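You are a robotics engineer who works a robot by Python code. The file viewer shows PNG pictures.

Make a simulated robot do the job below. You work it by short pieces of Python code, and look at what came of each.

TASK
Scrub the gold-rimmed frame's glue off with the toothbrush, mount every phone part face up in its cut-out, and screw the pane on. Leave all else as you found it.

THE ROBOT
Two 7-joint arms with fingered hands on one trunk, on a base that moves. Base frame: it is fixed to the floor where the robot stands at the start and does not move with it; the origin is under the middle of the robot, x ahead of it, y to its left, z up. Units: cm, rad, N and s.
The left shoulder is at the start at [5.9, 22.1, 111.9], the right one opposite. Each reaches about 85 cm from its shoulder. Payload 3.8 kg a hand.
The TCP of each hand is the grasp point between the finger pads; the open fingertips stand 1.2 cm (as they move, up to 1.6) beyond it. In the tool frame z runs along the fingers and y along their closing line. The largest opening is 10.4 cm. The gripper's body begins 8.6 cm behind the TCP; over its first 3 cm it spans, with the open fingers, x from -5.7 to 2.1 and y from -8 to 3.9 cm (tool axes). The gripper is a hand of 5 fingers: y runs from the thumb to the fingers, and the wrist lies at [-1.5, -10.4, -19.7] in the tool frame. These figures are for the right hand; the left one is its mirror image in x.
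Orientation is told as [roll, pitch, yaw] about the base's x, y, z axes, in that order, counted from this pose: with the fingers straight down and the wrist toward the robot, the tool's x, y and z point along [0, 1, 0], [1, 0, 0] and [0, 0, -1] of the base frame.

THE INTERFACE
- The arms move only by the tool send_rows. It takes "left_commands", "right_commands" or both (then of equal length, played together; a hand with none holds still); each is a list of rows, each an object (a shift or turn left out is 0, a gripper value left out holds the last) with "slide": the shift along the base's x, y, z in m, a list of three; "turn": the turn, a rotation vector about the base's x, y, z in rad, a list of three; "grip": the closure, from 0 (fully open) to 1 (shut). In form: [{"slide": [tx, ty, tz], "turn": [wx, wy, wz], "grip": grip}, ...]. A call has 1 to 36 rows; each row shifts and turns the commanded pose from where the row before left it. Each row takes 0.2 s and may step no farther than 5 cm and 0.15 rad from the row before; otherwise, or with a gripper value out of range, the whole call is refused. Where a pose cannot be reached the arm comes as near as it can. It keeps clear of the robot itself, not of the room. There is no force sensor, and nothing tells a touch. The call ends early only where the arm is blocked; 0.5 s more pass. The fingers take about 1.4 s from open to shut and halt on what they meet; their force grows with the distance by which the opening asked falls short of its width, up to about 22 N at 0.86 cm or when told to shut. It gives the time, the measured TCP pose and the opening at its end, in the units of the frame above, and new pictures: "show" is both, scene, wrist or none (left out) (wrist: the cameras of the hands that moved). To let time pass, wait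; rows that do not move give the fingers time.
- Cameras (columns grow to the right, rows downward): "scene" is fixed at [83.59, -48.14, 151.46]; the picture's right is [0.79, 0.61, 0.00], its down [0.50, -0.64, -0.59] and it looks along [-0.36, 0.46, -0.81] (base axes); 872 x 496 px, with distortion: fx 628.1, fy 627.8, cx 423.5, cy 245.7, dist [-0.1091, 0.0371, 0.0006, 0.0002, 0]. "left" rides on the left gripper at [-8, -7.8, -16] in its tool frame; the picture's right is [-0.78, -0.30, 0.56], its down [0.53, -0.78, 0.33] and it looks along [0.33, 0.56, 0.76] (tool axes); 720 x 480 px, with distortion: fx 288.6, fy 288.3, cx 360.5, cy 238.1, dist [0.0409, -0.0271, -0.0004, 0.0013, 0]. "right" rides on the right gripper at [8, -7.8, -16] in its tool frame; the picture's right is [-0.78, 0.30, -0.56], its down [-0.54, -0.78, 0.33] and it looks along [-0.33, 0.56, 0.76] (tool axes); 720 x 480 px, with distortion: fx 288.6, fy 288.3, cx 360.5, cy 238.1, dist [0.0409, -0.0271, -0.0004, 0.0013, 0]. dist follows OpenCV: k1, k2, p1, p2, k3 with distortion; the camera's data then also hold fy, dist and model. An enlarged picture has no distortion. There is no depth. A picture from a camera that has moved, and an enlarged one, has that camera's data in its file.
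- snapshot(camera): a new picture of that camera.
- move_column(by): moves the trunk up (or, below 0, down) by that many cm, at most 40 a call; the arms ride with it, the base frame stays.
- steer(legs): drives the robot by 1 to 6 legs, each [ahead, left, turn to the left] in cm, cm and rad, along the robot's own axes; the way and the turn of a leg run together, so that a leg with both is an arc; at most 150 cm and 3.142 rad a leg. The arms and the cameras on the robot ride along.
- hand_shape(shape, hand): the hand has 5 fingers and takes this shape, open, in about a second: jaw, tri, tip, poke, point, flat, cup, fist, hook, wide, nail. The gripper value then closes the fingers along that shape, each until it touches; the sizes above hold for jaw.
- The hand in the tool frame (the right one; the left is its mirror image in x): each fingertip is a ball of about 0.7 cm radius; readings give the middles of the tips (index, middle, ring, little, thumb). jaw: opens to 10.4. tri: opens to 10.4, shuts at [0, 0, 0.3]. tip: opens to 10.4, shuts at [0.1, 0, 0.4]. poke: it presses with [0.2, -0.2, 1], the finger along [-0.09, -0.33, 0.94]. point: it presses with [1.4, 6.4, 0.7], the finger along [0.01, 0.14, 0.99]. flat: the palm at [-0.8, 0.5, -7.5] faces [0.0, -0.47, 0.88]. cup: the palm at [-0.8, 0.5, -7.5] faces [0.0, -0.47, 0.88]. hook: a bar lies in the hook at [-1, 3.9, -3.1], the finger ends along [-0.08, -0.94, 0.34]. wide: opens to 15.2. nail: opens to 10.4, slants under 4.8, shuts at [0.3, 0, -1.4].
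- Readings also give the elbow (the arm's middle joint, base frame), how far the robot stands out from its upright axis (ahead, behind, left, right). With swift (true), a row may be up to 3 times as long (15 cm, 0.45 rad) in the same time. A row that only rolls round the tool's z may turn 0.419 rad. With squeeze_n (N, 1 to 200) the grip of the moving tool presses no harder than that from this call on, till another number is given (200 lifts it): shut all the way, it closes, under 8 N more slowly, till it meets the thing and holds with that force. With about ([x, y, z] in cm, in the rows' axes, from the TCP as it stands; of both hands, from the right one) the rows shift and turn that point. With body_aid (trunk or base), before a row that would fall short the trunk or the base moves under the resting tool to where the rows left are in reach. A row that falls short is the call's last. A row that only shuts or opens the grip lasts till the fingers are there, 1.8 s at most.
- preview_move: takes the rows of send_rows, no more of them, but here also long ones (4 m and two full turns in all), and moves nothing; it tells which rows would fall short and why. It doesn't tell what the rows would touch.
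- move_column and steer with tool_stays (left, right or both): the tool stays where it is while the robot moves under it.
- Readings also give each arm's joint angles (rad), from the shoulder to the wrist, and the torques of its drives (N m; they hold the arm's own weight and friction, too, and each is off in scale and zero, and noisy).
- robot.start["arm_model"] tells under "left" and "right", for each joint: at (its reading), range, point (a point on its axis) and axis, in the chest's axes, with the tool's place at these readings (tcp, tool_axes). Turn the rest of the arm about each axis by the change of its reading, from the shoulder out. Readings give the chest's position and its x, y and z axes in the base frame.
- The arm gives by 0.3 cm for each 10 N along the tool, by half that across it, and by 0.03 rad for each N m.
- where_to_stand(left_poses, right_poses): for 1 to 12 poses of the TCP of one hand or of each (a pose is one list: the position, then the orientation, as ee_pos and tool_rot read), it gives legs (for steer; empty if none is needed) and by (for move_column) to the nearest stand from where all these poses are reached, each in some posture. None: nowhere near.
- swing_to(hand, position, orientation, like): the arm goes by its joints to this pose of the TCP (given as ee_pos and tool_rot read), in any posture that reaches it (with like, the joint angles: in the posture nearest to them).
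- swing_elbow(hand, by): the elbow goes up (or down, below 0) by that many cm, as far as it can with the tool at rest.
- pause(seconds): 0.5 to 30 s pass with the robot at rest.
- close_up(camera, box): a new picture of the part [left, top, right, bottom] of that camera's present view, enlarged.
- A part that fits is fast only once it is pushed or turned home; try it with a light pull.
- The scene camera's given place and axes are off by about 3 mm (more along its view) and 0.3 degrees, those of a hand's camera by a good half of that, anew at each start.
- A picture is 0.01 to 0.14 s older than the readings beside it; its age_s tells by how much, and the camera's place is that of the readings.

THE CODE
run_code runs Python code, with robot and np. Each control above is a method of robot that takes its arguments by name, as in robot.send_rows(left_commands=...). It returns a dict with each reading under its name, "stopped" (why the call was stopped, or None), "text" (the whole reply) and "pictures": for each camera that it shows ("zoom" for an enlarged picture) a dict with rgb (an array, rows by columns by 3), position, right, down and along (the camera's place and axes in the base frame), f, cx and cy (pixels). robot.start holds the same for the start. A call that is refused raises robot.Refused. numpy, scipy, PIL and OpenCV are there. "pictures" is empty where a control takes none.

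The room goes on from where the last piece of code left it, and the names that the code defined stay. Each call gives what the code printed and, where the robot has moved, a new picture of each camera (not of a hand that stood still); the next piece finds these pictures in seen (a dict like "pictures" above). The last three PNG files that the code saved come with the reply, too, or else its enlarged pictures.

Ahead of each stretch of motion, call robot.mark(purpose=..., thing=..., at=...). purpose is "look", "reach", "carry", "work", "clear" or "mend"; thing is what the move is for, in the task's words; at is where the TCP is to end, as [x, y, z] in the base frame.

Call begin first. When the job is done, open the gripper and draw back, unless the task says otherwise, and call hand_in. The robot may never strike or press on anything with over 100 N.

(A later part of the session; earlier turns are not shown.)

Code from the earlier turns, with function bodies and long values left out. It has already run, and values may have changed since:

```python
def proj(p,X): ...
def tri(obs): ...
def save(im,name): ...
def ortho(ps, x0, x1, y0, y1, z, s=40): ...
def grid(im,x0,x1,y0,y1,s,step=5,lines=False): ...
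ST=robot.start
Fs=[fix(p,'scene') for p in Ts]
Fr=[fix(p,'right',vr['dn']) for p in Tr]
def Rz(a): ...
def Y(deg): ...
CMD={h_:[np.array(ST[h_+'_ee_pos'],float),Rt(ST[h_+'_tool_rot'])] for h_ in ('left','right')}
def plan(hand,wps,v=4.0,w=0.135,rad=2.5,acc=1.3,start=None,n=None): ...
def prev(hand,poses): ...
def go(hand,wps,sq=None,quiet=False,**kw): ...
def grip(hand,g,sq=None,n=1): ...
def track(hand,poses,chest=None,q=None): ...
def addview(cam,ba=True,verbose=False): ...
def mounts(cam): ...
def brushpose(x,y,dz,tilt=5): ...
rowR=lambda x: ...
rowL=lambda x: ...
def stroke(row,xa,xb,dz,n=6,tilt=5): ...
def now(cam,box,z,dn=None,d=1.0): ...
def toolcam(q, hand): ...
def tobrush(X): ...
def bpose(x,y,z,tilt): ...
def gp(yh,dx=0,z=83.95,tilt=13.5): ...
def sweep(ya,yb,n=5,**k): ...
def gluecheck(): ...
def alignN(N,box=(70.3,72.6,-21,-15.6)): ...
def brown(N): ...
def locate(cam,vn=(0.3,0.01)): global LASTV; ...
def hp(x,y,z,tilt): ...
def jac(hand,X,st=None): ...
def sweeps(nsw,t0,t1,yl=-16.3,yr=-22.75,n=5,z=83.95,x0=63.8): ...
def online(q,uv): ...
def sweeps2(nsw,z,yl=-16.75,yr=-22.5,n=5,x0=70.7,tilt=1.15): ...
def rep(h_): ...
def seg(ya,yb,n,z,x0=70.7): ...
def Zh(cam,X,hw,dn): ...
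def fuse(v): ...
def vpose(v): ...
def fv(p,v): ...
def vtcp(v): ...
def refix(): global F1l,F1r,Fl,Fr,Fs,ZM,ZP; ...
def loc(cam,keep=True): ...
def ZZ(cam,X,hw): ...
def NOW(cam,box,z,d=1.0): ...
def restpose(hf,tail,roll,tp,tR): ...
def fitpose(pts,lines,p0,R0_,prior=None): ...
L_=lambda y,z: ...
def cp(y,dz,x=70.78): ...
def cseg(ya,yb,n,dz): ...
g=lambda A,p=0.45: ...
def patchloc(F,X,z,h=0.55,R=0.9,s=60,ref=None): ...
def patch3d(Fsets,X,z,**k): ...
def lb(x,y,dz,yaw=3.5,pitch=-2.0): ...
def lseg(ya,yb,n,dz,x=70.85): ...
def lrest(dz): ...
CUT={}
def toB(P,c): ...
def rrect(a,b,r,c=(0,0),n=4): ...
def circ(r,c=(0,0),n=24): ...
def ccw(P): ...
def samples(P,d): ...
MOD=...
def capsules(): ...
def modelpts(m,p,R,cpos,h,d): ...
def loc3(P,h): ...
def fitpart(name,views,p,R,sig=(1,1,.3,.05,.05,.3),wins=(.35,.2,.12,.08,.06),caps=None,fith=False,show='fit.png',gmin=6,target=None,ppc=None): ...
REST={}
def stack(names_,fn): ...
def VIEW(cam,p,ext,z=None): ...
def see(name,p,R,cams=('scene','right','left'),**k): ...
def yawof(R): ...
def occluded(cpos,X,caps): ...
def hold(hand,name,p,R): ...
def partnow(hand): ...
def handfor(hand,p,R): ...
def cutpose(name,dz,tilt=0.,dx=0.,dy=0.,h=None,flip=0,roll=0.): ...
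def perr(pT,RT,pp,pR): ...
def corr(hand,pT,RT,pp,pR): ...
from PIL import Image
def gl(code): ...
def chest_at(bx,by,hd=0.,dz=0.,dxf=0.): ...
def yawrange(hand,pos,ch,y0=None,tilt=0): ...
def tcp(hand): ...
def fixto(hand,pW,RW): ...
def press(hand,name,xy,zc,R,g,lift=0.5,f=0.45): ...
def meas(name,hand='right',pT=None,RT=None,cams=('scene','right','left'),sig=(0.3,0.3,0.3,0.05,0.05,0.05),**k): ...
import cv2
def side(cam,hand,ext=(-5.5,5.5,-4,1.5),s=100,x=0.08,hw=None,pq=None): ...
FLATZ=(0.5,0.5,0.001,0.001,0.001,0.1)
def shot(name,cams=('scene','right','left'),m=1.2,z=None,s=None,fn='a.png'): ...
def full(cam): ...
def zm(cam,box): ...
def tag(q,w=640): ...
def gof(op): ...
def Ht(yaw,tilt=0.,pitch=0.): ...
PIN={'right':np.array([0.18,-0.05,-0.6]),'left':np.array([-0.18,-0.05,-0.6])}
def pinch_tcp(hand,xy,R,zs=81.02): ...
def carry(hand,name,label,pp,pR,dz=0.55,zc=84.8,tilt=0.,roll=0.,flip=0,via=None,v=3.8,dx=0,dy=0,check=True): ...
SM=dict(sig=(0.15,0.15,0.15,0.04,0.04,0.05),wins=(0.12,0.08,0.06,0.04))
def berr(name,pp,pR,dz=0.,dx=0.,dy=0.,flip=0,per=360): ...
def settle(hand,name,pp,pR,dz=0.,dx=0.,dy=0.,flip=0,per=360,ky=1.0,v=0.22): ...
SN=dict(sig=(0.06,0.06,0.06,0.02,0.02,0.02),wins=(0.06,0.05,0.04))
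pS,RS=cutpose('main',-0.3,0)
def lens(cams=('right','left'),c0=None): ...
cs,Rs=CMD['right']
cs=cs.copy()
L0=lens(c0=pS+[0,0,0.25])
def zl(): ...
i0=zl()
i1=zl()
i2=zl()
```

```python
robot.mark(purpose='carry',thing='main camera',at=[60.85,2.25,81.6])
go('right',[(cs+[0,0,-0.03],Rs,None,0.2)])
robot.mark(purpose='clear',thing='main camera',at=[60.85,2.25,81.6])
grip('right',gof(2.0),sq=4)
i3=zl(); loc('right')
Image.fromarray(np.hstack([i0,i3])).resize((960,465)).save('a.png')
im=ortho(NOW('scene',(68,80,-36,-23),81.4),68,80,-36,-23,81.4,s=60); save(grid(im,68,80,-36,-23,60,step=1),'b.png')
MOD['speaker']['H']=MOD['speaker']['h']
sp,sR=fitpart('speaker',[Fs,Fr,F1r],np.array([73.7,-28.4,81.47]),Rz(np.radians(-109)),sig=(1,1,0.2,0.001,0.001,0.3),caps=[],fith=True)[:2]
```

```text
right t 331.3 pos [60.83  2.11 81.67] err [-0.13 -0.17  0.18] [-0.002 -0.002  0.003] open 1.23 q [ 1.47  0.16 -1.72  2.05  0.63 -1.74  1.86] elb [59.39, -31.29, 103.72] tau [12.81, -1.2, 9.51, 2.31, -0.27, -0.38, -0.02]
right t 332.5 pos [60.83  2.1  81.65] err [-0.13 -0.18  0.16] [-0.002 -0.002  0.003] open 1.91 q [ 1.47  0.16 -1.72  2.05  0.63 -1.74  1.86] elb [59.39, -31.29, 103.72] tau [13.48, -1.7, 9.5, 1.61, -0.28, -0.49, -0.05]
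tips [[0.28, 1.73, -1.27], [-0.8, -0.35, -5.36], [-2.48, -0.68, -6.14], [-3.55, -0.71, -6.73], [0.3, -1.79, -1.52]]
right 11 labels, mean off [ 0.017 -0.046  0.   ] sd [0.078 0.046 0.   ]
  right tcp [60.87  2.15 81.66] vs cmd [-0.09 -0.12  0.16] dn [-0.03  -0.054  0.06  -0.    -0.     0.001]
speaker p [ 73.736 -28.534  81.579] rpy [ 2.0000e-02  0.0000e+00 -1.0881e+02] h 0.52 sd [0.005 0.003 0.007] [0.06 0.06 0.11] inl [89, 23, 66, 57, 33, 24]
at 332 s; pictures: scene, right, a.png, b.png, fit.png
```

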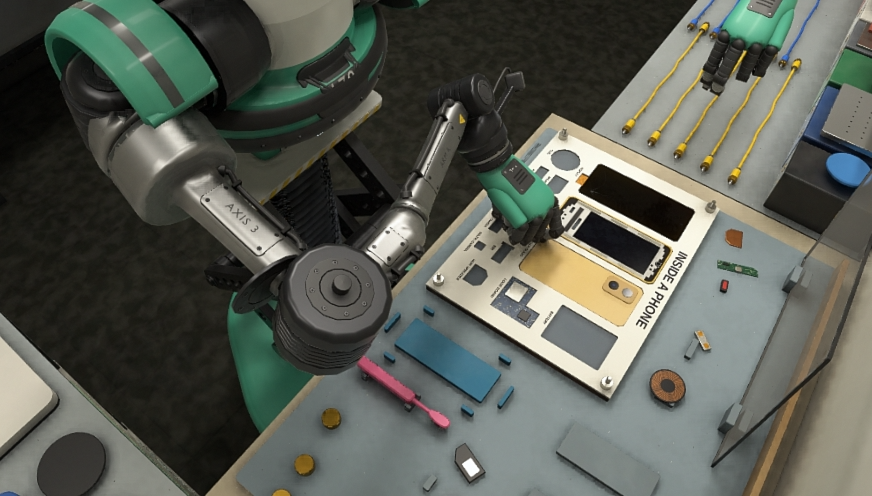

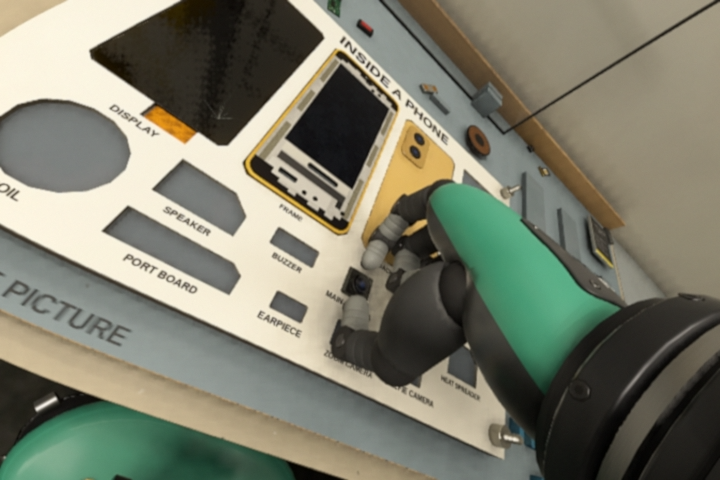

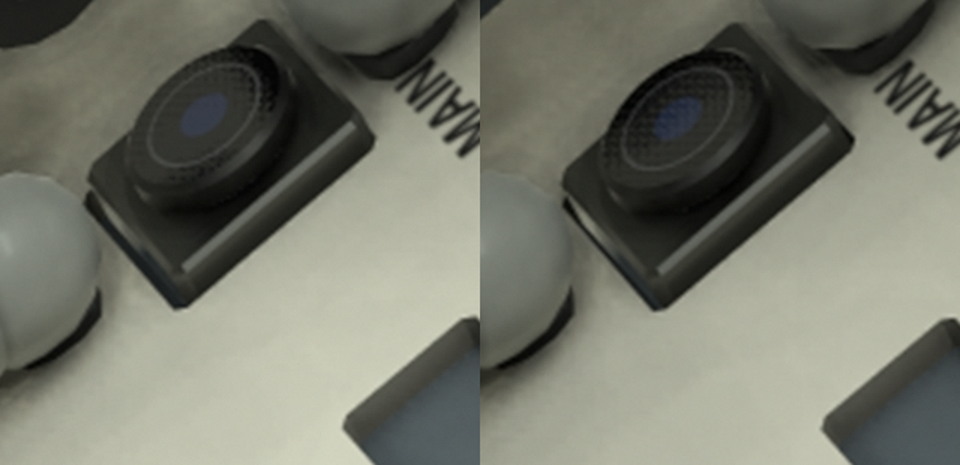

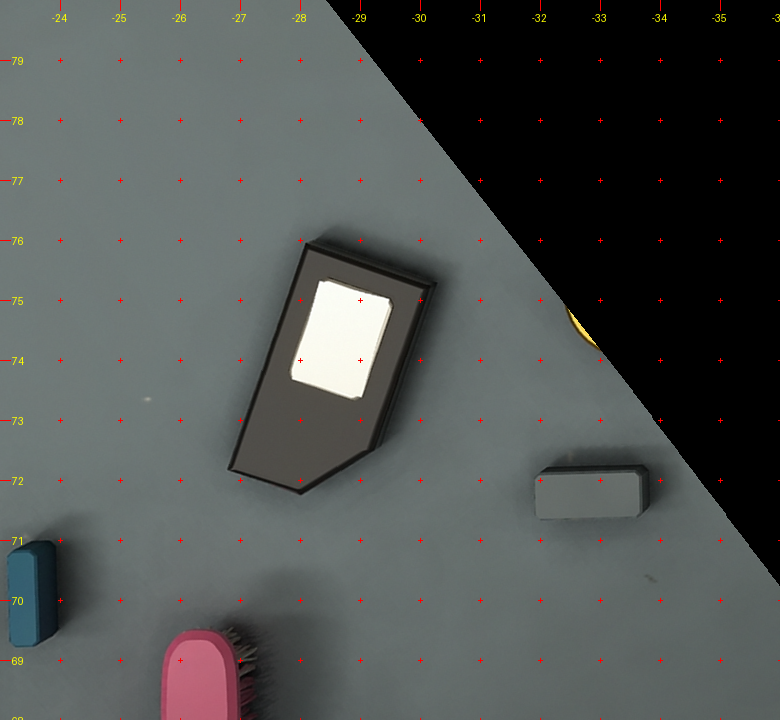

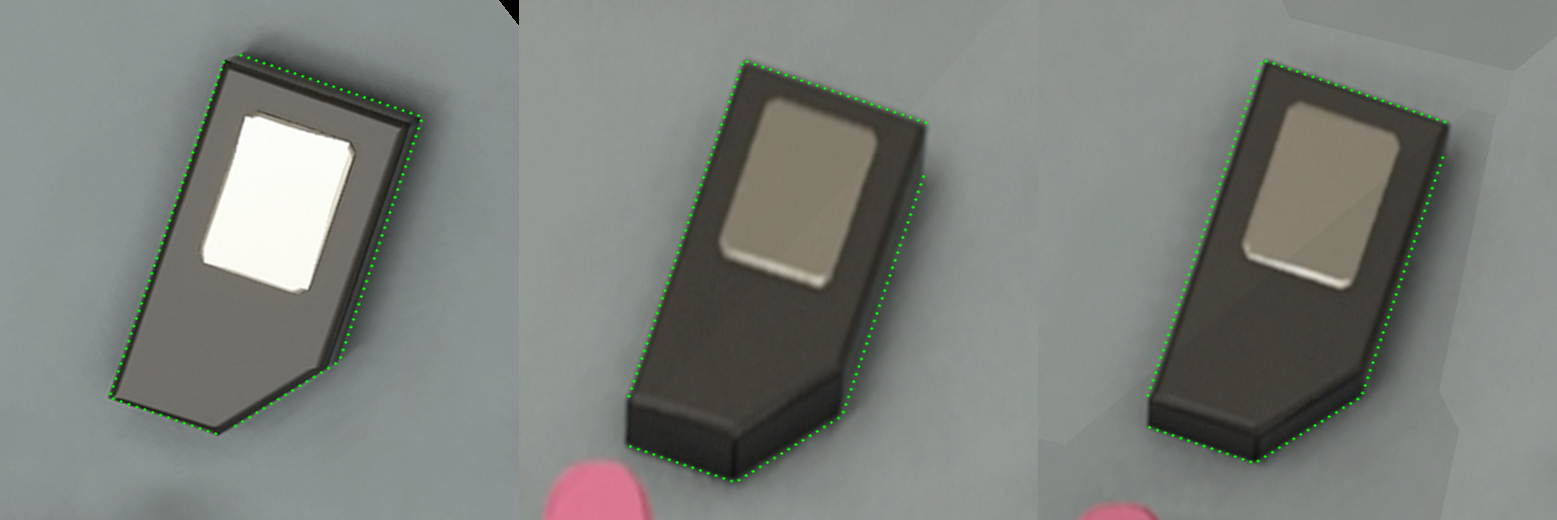

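```python
REST['speaker']=(sp,sR); MOD['speaker']['h']=0.52; MOD['speaker']['H']=0.52
def pv(hand,pts,start=None):
    """preview with long rows through the given (pos,R) list"""
    ps=plan(hand,[(np.array(p_,float),R_,None,4.5) for p_,R_ in pts],rad=0.1)
    step=max(1,int(np.ceil(len(ps)/34)))
    ps=ps[step-1::step]+([ps[-1]] if len(ps)%step else [])
    return prev(hand,ps)
up=(CMD['right'][0]+[0,0,3],CMD['right'][1])
print('A',pv('right',[up,([70,-15,85],Y(-50)),([74.4,-28.8,85],Y(-108.8)),([74.4,-28.8,80.4],Y(-108.8))]))
print('B',pv('right',[up,([74.4,-28.8,85],Y(71.2)),([67,-8,85],Y(126)),([60.3,13,85],Y(181.6)),([60.3,13,81.6],Y(181.6))]))
```

```text
A every row is in reach
B right hand would fall short: row 26, 28 (row 26: joint 2 at its end (1 is at the shoulder); short by 0.4 cm and 0.017 rad; the last pose is in reach with the trunk moved by -10.0 cm; with body_aid the robot looks for a place from which the rows are in reach)
at 332 s; pictures: scene
```

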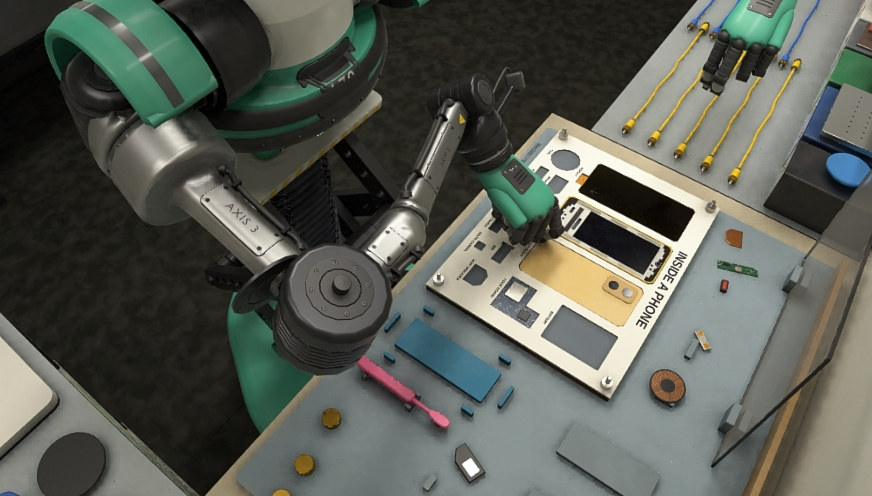

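```python
PIN['right']=np.array([0.27,-0.05,-0.68])
ys=np.degrees(yawof(sR)); Rg=Y(ys)
gxy=sp+sR@np.array([0,0.6,0])
tg=pinch_tcp('right',gxy,Rg); print(tg)
cs,Rs=CMD['right']
wps=[(cs+[0.3,-0.3,3.2],Rs,None,2.0),(tg+[-1,2.5,6.0],Rg,gof(2.65),4),(tg+[0,0,1.7],Rg,gof(2.65),1.3)]
ps=plan('right',wps); print(len(ps),prev('right',ps))
qs=track('right',ps)
try:
    print([np.round(x,2) for x in (qs[-1] if not isinstance(qs,tuple) else qs[0][-1:])])
except Exception as ex: print(qs)
```

```text
[ 74.03200247 -28.68801977  80.34      ]
22 every row is in reach
[array([ 1.76,  0.58, -1.88,  1.61,  1.43, -1.9 ,  2.92]), np.float64(0.0)]
at 332 s; pictures: scene
```

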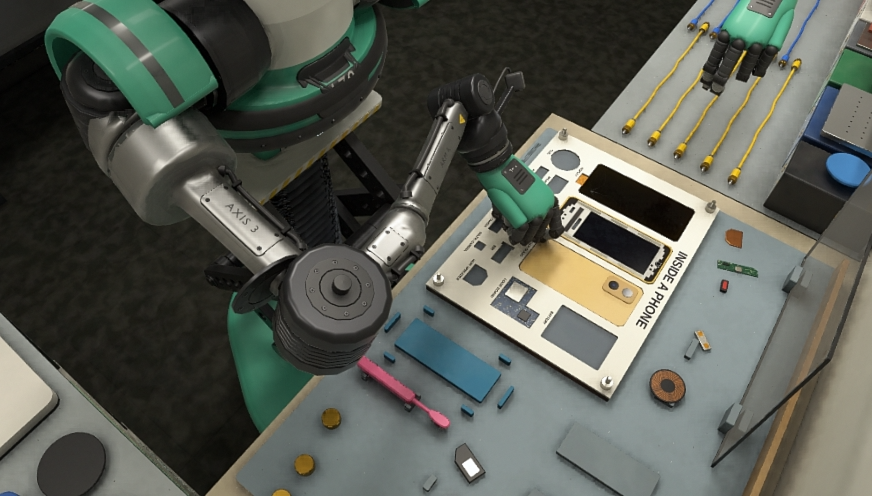

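```python
robot.mark(purpose='reach',thing='speaker',at=[float(x) for x in tg])
go('right',wps,sq=200)
print(ST['right_fingertips'])
pt,Qt=loc('right'); print(pt-tg)
a,b=see('speaker',sp,sR,cams=('right','scene'),sig=FLATZ,wins=(0.3,0.2,0.12,0.08,0.06))
a,b=see('speaker',a,b,cams=('right',),sig=FLATZ,wins=(0.2,0.12,0.08,0.06),show=None)
```

```text
right t 337.3 pos [ 74.06 -28.72  81.98] err [ 0.03 -0.03 -0.06] [-0.001  0.003 -0.001] open 2.52 q [ 1.92  0.53 -2.09  1.6   1.58 -1.78  2.92] elb [57.53, -42.1, 115.07] tau [17.9, -0.52, 8.97, 0.5, -0.01, -1.02, 0.06]
[[0.25, 2.0, -1.3], [-0.74, -0.36, -4.81], [-2.56, -0.72, -5.5], [-3.71, -0.86, -6.2], [0.12, -2.09, -1.55]]
right no labels
  right tcp [ 74.01 -28.72  82.04] vs cmd [-0.03 -0.03  0.  ] dn [0. 0. 0. 0. 0. 0.]
[-0.02660628 -0.02703957  1.70173428]
speaker p [ 73.621 -28.503  81.578] rpy [ 3.0000e-02  1.0000e-02 -1.0912e+02] h 0.52 sd [0.005 0.005 0.001] [0.06 0.06 0.24] inl [10, 19, 16, 16, 0, 0, 47]
speaker p [ 73.743 -28.552  81.578] rpy [ 2.0000e-02  1.0000e-02 -1.0894e+02] h 0.52 sd [0.008 0.006 0.001] [0.06 0.06 0.31] inl [11, 5, 29, 26]
at 337 s; pictures: scene, right, fit.png
```

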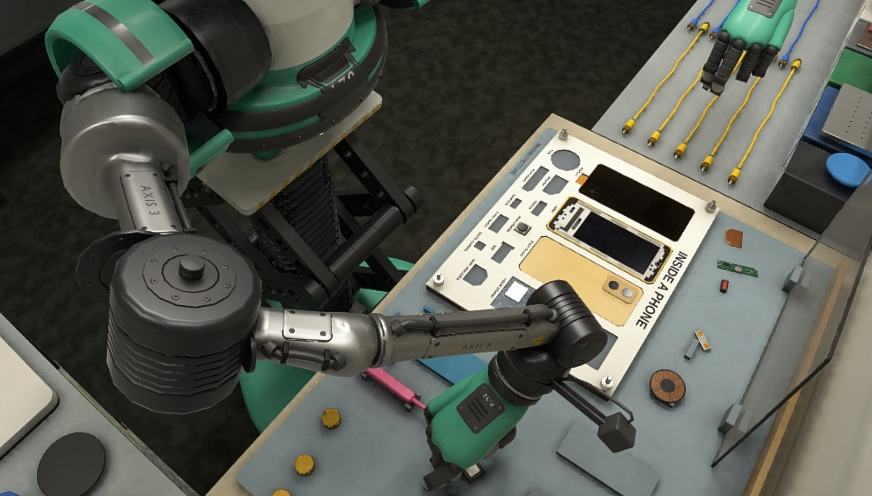

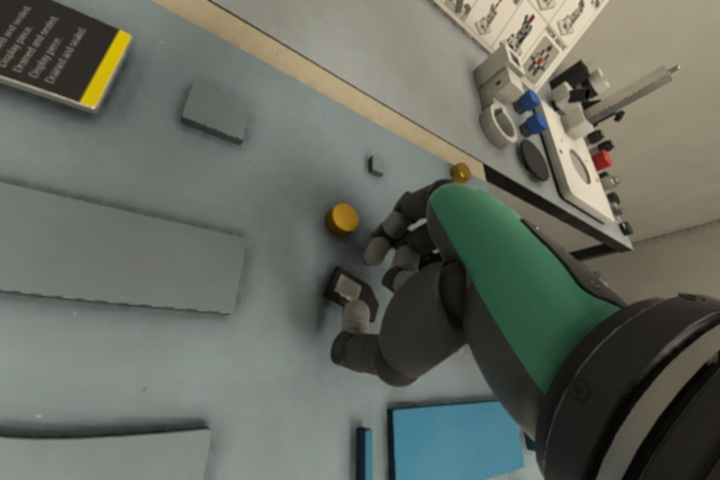

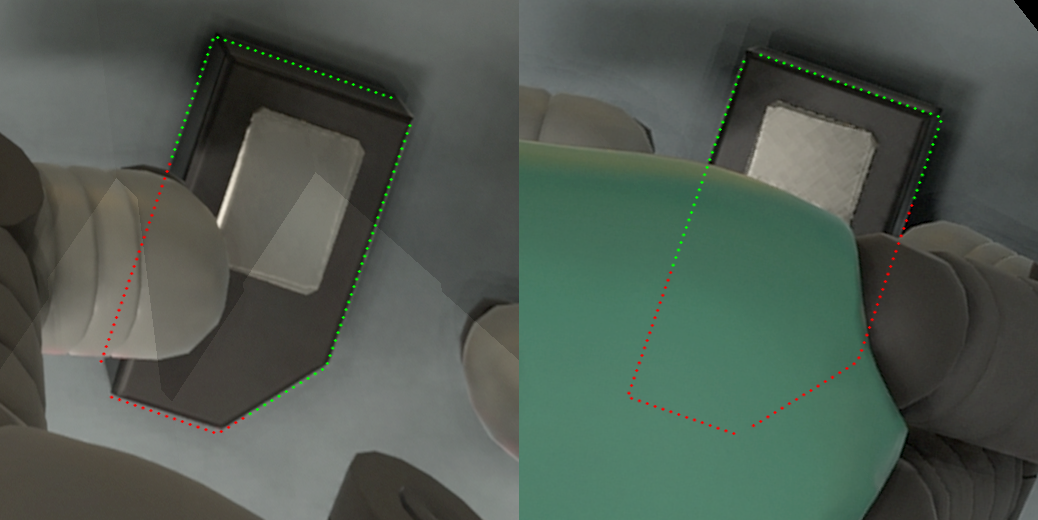

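```python
def tipmid(hand):
    t=ST[hand+'_fingertips']; return (np.array(t[0])+np.array(t[4]))/2
def naildown(hand,xy,R,zs=81.02,push=0.05,g=None):
    m_=tipmid(hand); off=np.array([m_[0],m_[1],-0.7])
    tg=np.array([xy[0],xy[1],zs-push])-R@off
    c_,R_=fixto(hand,tg,R)
    t0=np.array(ST[hand+'_joint torques'])
    cs=CMD[hand][0]; h_=cs[2]-c_[2]
    go(hand,[(c_+[0,0,0.65*h_],R_,g,0.7),(c_+[0,0,0.35],R_,g,0.6),(c_,R_,g,0.3)],rad=0.3)
    print('  dtau',np.round(np.array(ST[hand+'_joint torques'])-t0,1))
def nailup(hand,name,label,a,b,cams=None,sq=5,side_=np.zeros(3),lift=1.5):
    grip(hand,1.0,sq=sq)
    loc(hand)
    p2,R2=see(name,a,b,cams=(hand,),sig=(0.2,0.2,0.001,0.001,0.001,0.1),wins=(0.25,0.15,0.1,0.06),show='a.png')
    hold(hand,name,p2,R2)
    robot.mark(purpose='carry',thing=label,at=[float(CUT[name]['c'][0]),float(CUT[name]['c'][1]),81.7])
    cs,Rs=CMD[hand]
    go(hand,[(cs+[0,0,0.7],Rs,None,0.5),(cs+side_+[0,0,lift],Rs,None,0.8)],rad=0.3)
    print(ST[hand+'_fingertips'])
    return meas(name,hand,cams=cams or (hand,),sig=(0.1,0.1,0.1,0.05,0.05,0.05),wins=(0.2,0.12,0.08,0.06))
naildown('right',a+b@np.array([0,0.6,0]),Y(np.degrees(yawof(b))))
pp,pR=nailup('right','speaker','speaker',a,b)
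```

```text
right t 338.4 pos [ 74.15 -28.86  80.36] err [ 0.   -0.16  0.09] [-0.002  0.     0.001] open 2.56 q [ 1.88  0.52 -2.09  1.59  1.55 -1.75  2.93] elb [57.58, -41.68, 114.15] tau [17.78, -0.84, 8.91, 0.51, -0.05, -0.78, 0.07]
  dtau [-0.1 -0.3 -0.1  0.  -0.   0.2  0. ]
right t 339.5 pos [ 74.16 -28.84  80.36] err [ 0.01 -0.14  0.09] [-0.    -0.001  0.001] open 1.88 q [ 1.88  0.52 -2.09  1.59  1.55 -1.75  2.93] elb [57.58, -41.68, 114.15] tau [17.57, -0.76, 8.76, 0.24, 0.1, -1.09, -0.04]
tips [[0.31, 1.61, -1.38], [-0.76, -0.43, -5.06], [-2.52, -0.78, -5.88], [-3.54, -0.81, -6.47], [0.34, -1.65, -1.61]]
right no labels
  right tcp [ 74.09 -28.82  80.36] vs cmd [-0.05 -0.11  0.1 ] dn [0. 0. 0. 0. 0. 0.]
speaker p [ 73.707 -28.673  81.578] rpy [ 2.0000e-02  1.0000e-02 -1.0985e+02] h 0.52 sd [0.008 0.009 0.001] [0.06 0.06 0.37] inl [5, 3, 21, 13]
right t 340.6 pos [ 74.12 -28.93  81.72] err [-0.03 -0.23 -0.05] [-0.    -0.001  0.001] open 1.74 q [ 1.91  0.54 -2.08  1.61  1.56 -1.77  2.92] elb [57.58, -42.34, 114.7] tau [18.12, -0.61, 9.19, 0.04, 0.06, -1.14, -0.05]
[[0.31, 1.61, -1.38], [-0.83, -0.39, -5.7], [-2.54, -0.54, -6.3], [-3.7, -0.73, -6.95], [0.29, -1.68, -1.54]]
right no labels
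  right tcp [ 74.07 -28.9   81.77] vs cmd [-0.08 -0.19 -0.  ] dn [0. 0. 0. 0. 0. 0.]
speaker p [ 73.722 -28.781  82.942] rpy [  -2.16    0.69 -109.23] h 0.52 sd [0.043 0.029 0.08 ] [1.49 1.21 0.7 ] inl [33, 7]
 in hand:  to go [-0.039  0.028  0.037] [-1.38 -1.86 -0.62]
at 341 s; pictures: scene, right, a.png, fit.png
```

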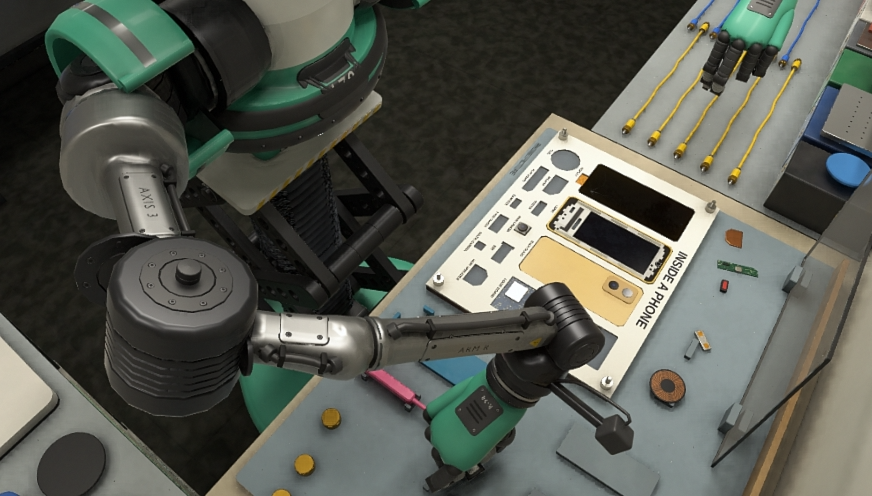

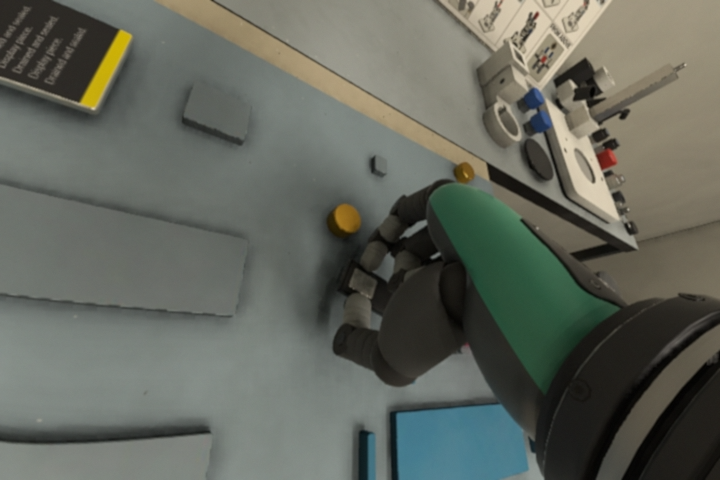

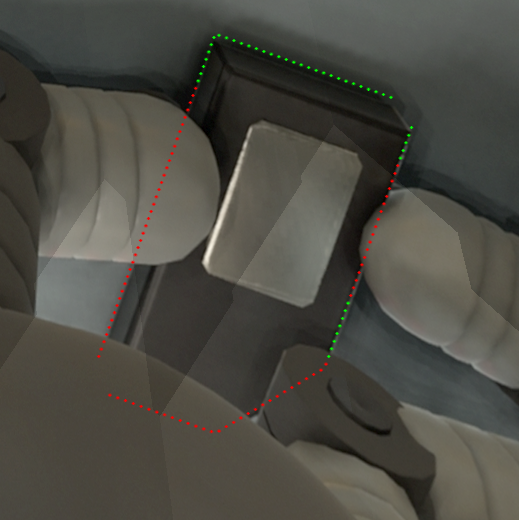

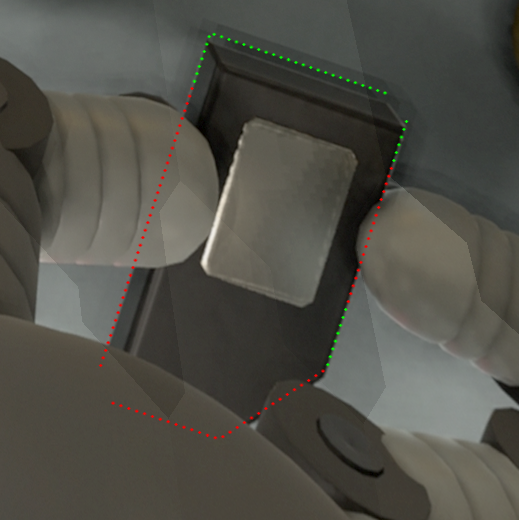

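```python
pn,Rn=partnow('right')
pT,RT=carry('right','speaker','speaker',pn,Rn,dz=0.55,v=3.5)
pp,pR=meas('speaker','right',pT,RT,**SM); berr('speaker',pp,pR)
```

```text
every row is in reach
right t 345.2 pos [60.4  12.72 82.26] err [ 0.01 -0.16  0.1 ] [ 0.002 -0.002  0.001] open 1.73 q [ 1.5  -0.2  -1.71  1.69  0.7  -1.69  1.84] elb [58.46, -21.04, 104.66] tau [13.66, -1.82, 11.14, 1.97, -0.55, -0.34, -0.01]
right 7 labels, mean off [-0.057  0.038  0.   ] sd [0.074 0.023 0.   ]
  right tcp [60.42 12.81 82.33] vs cmd [ 0.03 -0.08  0.17] dn [-0.004 -0.024 -0.064  0.001  0.     0.   ]
speaker p [60.451 12.354 83.44 ] rpy [-3.68 -1.95  3.06] h 0.52 sd [0.005 0.006 0.007] [0.26 0.54 0.13] inl [15, 25, 9, 11, 11, 38, 19]
 in hand:  to go [-0.026  0.042  0.099] [ 3.7   2.   -1.43]
 target:  to go [-0.138 -0.072 -0.07 ] [ 3.6   2.1  -1.38]
  bottom to go [-0.155 -0.044 -0.621] yaw -1.45
at 345 s; pictures: scene, right, fit.png
```

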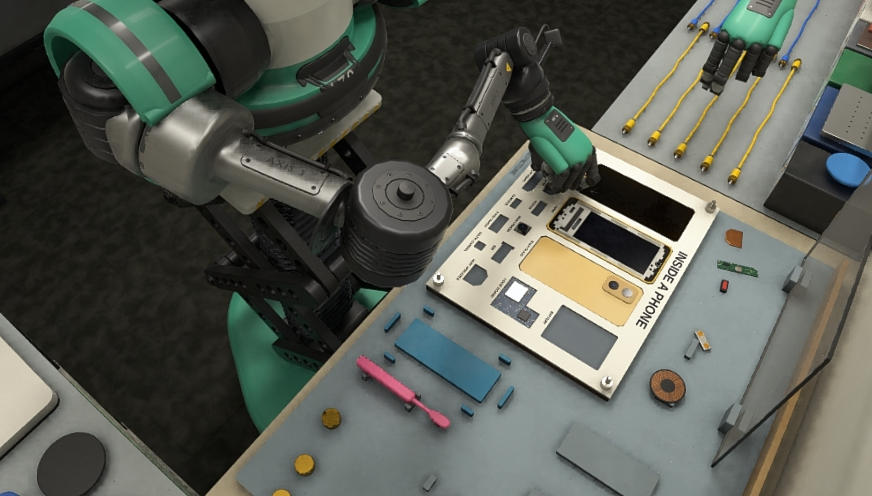

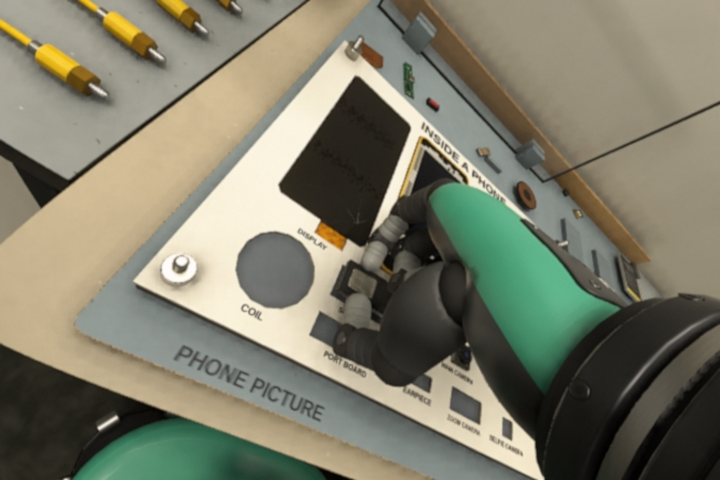

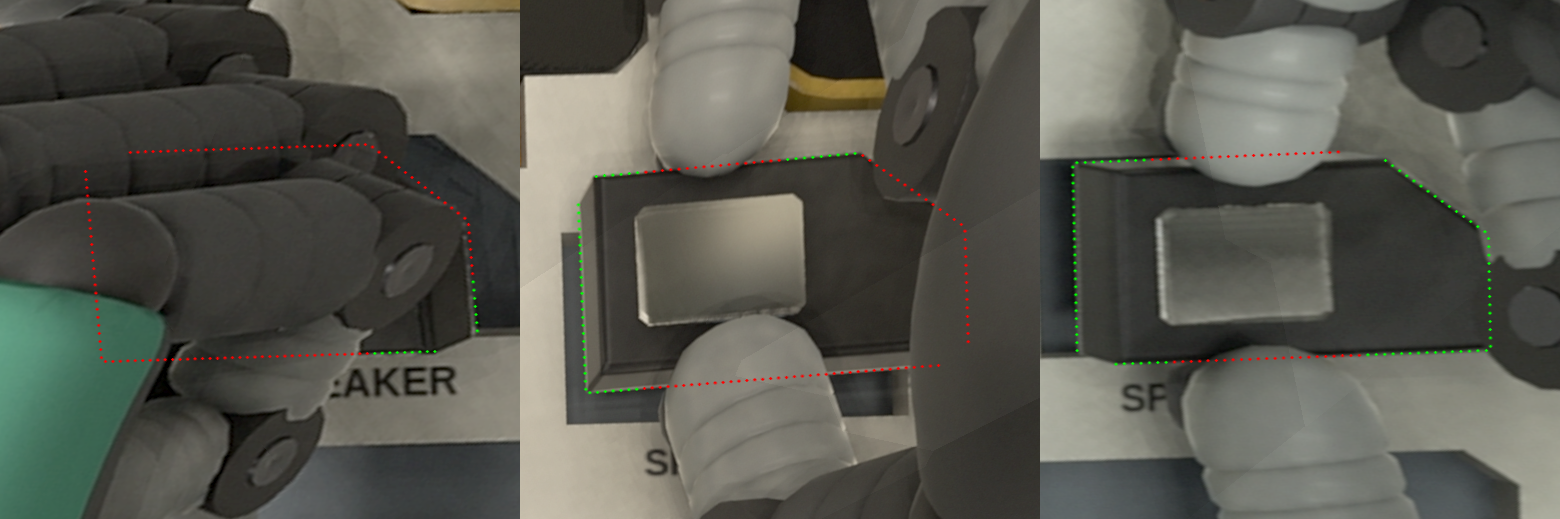

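```python
hold('right','speaker',pp,pR)
settle('right','speaker',pp,pR,dz=0.08)
loc('right'); pn,Rn=partnow('right'); berr('speaker',pn,Rn)
pp,pR=see('speaker',pn,Rn,**SN); berr('speaker',pp,pR)
shot('speaker',cams=('right','left','scene'),m=0.7)
```

```text
bottom to go [-0.155 -0.044 -0.541] yaw -1.45
right t 346.3 pos [60.23 12.73 81.59] err [-0.01 -0.11 -0.03] [ 0.002 -0.001  0.004] open 1.73 q [ 1.4  -0.2  -1.67  1.67  0.61 -1.74  1.81] elb [57.44, -21.02, 102.19] tau [12.43, -2.48, 10.16, 2.54, -0.52, -0.1, 0.09]
right 10 labels, mean off [ 0.123 -0.058  0.   ] sd [0.092 0.042 0.   ]
  right tcp [60.28 12.84 81.63] vs cmd [0.04 0.   0.01] dn [-0.027 -0.038  0.005 -0.    -0.001  0.   ]
  bottom to go [-0.005 -0.077  0.074] yaw -0.09
speaker p [60.326 12.297 82.762] rpy [-3.42 -0.88  1.76] h 0.52 sd [0.006 0.008 0.011] [0.41 0.7  0.17] inl [4, 24, 9, 7, 18, 8, 1]
  bottom to go [-0.019  0.012  0.057] yaw -0.14
at 346 s; pictures: scene, right, fit.png, a.png
```

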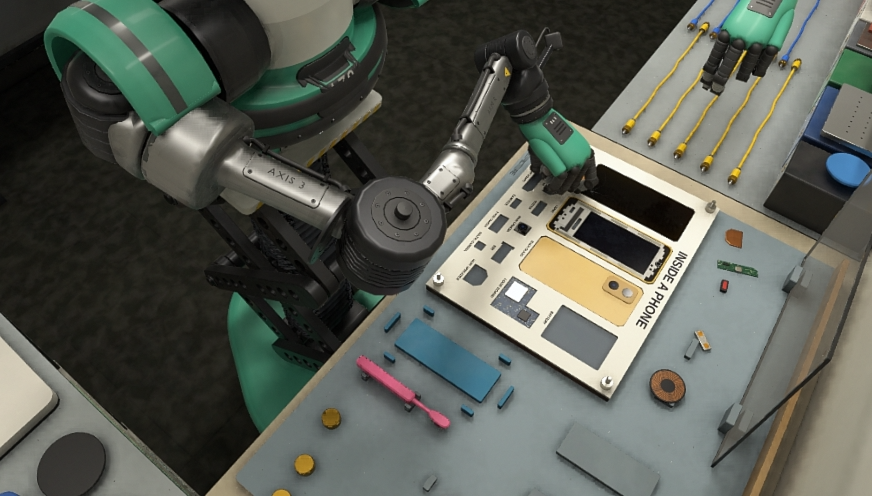

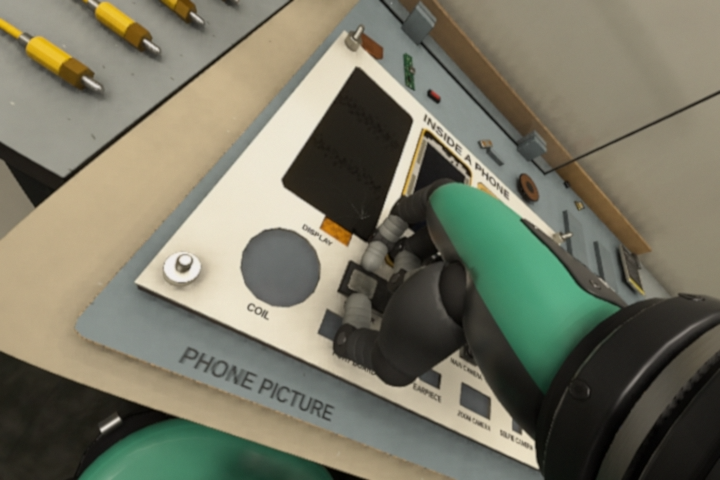

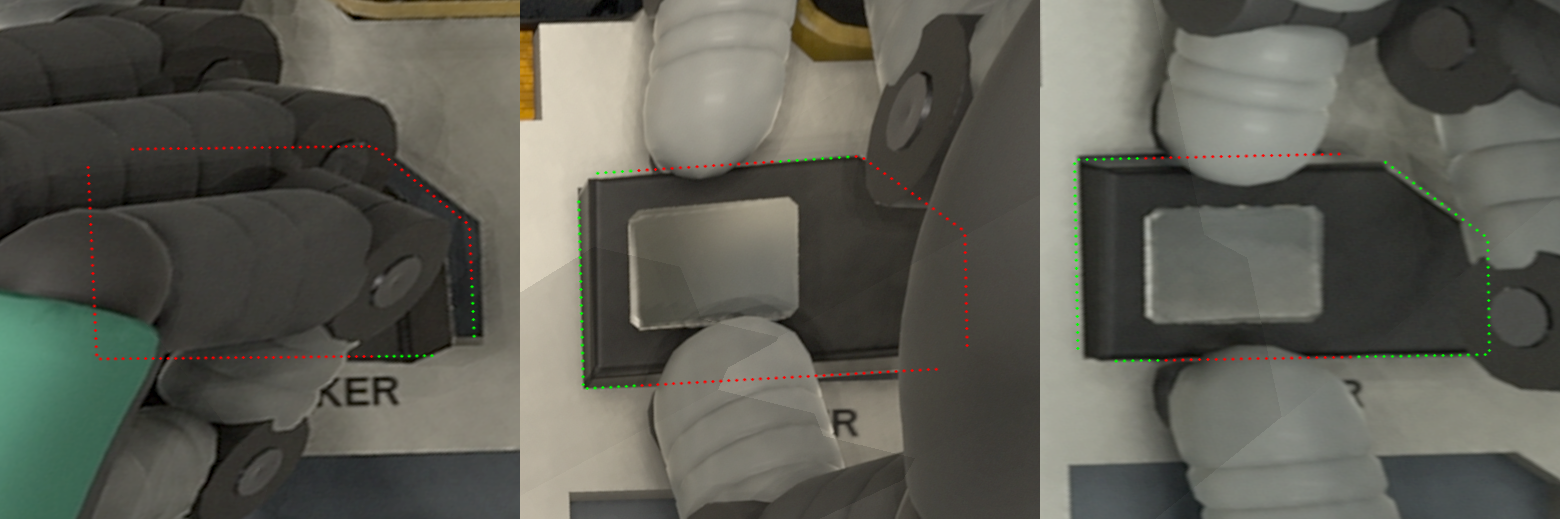

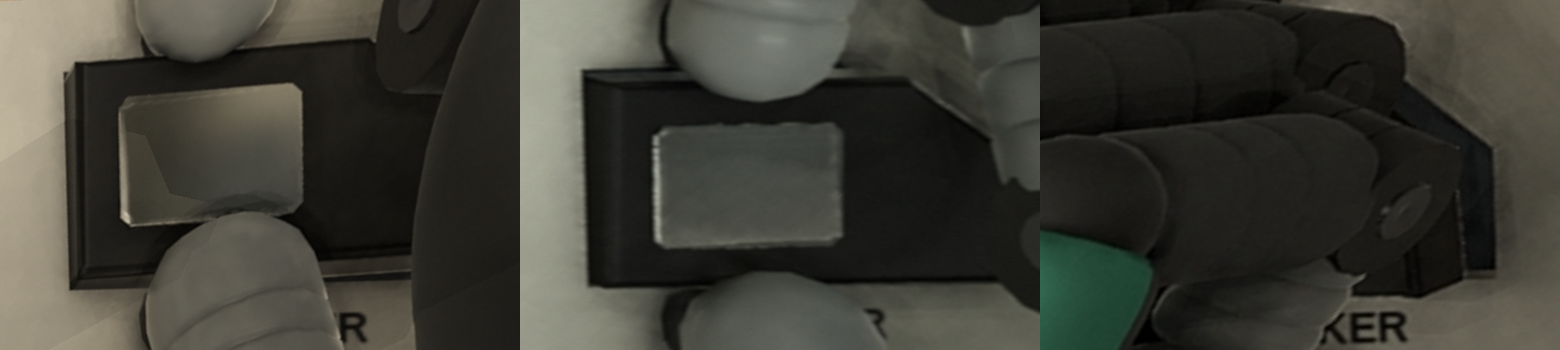

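```python
def release(hand,name,label,op,cams=('right','left','scene'),sq=5):
    robot.mark(purpose='clear',thing=label,at=[float(x) for x in CMD[hand][0]])
    grip(hand,gof(op),sq=sq)
    loc(hand)
    shot(name,cams=cams,m=0.7,z=82.0+MOD[name]['H'])
release('right','speaker','speaker',2.4)
pS,RS=cutpose('speaker',-0.3,0)
pp,pR=see('speaker',pS,RS,sig=(0.1,0.1,0.1,0.03,0.03,0.02),wins=(0.08,0.05,0.04)); berr('speaker',pp,pR,-0.3)
```

```text
right t 347.2 pos [60.24 12.73 81.58] err [-0.   -0.11 -0.04] [ 0.002 -0.001  0.004] open 2.36 q [ 1.4  -0.2  -1.67  1.67  0.61 -1.74  1.81] elb [57.44, -21.02, 102.19] tau [13.04, -3.01, 10.07, 2.22, -0.52, -0.22, 0.01]
tips [[0.27, 1.89, -1.39], [-0.83, -0.39, -5.7], [-2.56, -0.6, -6.43], [-3.7, -0.73, -6.95], [0.34, -1.99, -1.44]]
right 10 labels, mean off [ 0.135 -0.065  0.   ] sd [0.099 0.047 0.   ]
  right tcp [60.29 12.85 81.62] vs cmd [0.04 0.   0.  ] dn [-0.033 -0.03   0.007 -0.    -0.     0.   ]
speaker p [60.272 12.213 82.498] rpy [1.44 0.33 1.53] h 0.52 sd [0.006 0.007 0.01 ] [0.32 0.81 0.16] inl [13, 17, 16, 21, 20, 22, 10]
  bottom to go [0.046 0.052 0.022] yaw 0.09
at 347 s; pictures: scene, right, a.png, fit.png
```

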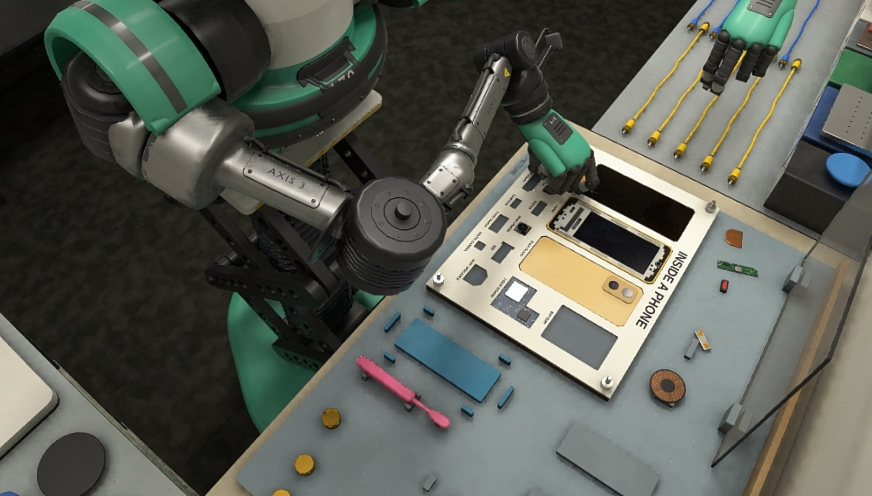

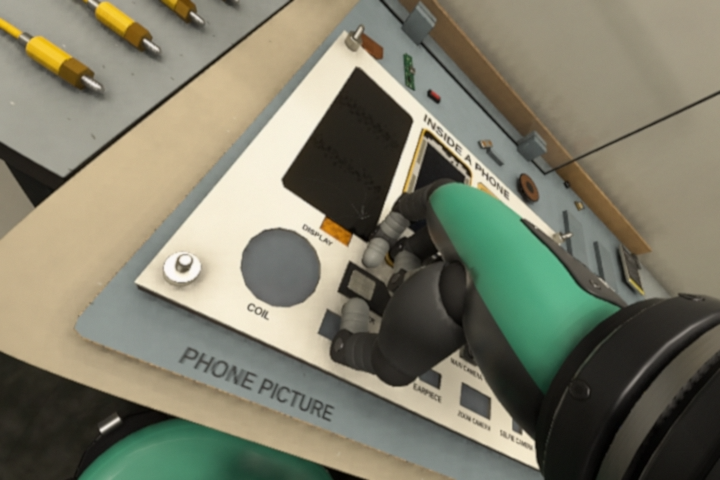

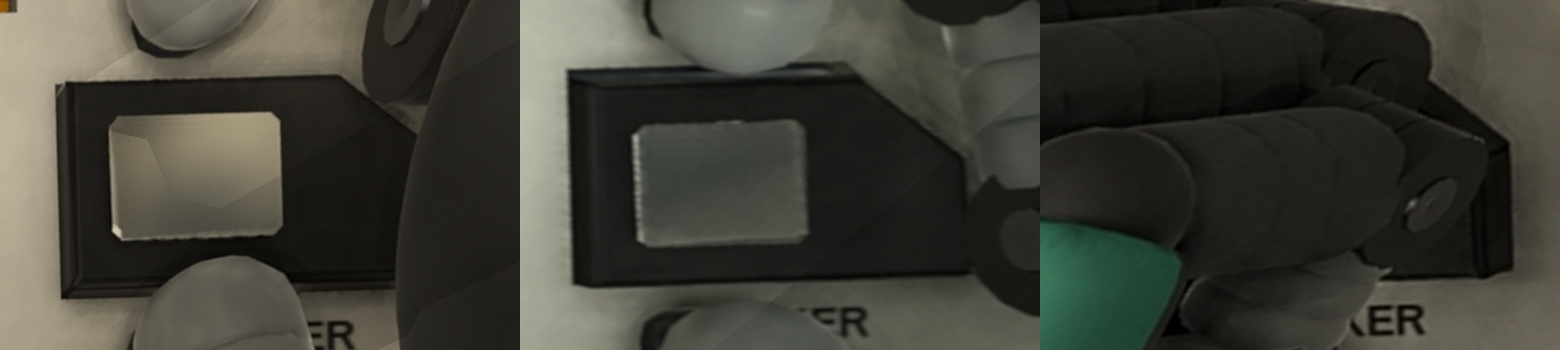

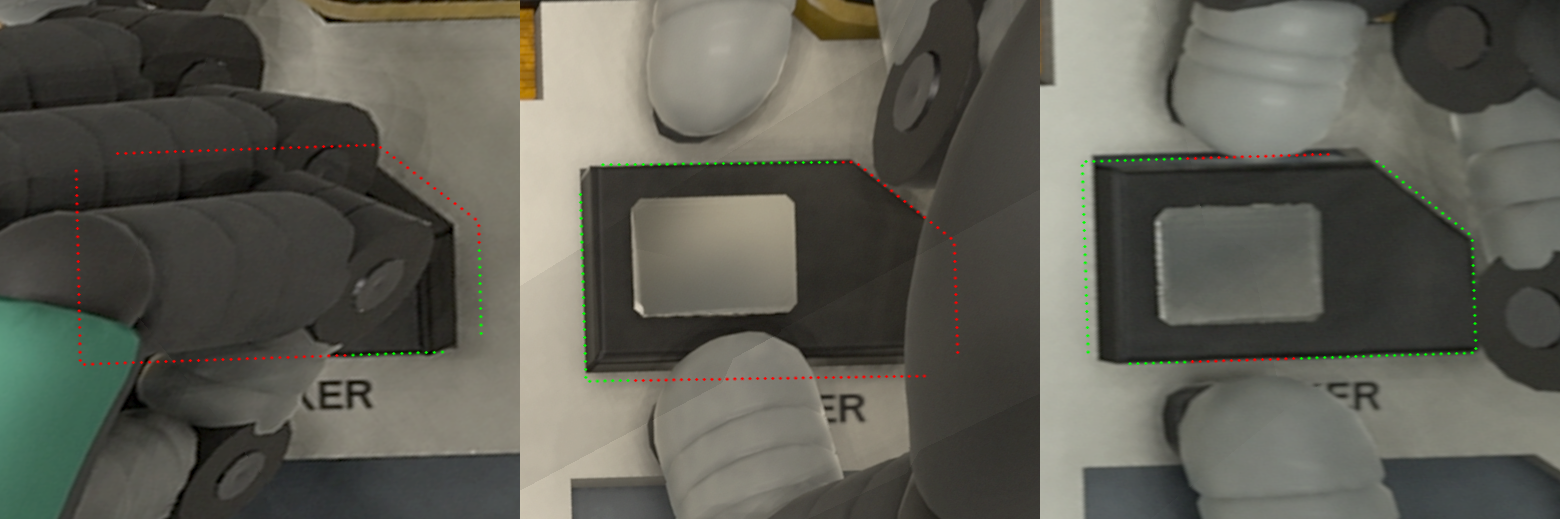

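```python
cp_,cR_=REST['coil']; print(cp_,MOD['coil']['hfit'])
MOD['coil']['H']=0.2
Rg=Y(75)
PIN['right']=np.array([0.12,-0.02,-0.67])
tg=pinch_tcp('right',cp_,Rg,zs=81.6)
cs,Rs=CMD['right']
wps=[(cs+[0.6,-0.3,3.3],Rs,None,2.0),(tg+[-3,1.5,4.5],Rg,gof(4.45),4),(tg+[0,0,1.3],Rg,gof(4.45),1.3)]
ps=plan('right',wps); t=prev('right',ps); print(len(ps),t)
if 'every' in t:
    robot.mark(purpose='reach',thing='coil',at=[float(x) for x in tg])
    go('right',wps,sq=200)
    print(ST['right_fingertips'])
    pt,Qt=loc('right'); print(pt-tg)
    a,b=see('coil',cp_,cR_,cams=('right','scene','left'),sig=(0.3,0.3,0.1,0.001,0.001,0.001),wins=(0.2,0.12,0.08,0.06))
```

```text
[87.59295986 -6.40590619 81.8923495 ] -0.3055083537703549
17 every row is in reach
right t 351.0 pos [87.71 -6.78 82.15] err [-0.   -0.36 -0.08] [ 0.002 -0.003  0.002] open 4.42 q [ 1.46  0.28 -1.35  0.97  1.71 -1.02 -0.78] elb [59.08, -35.24, 104.56] tau [20.77, -0.4, 9.35, 2.55, 0.53, 0.9, -0.03]
[[0.23, 2.9, -1.43], [-0.88, -0.34, -4.75], [-2.48, -0.62, -5.63], [-3.62, -0.87, -6.25], [0.16, -3.11, -1.51]]
right 4 labels, mean off [-0.022  0.076  0.   ] sd [0.004 0.014 0.   ]
  right tcp [87.75 -6.6  82.23] vs cmd [ 0.03 -0.18 -0.  ] dn [ 0.041 -0.036 -0.004  0.     0.     0.   ]
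[ 0.03100055 -0.1796074   1.29561917]
coil p [87.603 -6.405 81.883] rpy [-0.17  0.05  0.  ] h 0.10 sd [0.004 0.004 0.004] [0.05 0.05 0.06] inl [2, 13, 19, 50, 48, 49, 25]
at 351 s; pictures: scene, right, fit.png
```

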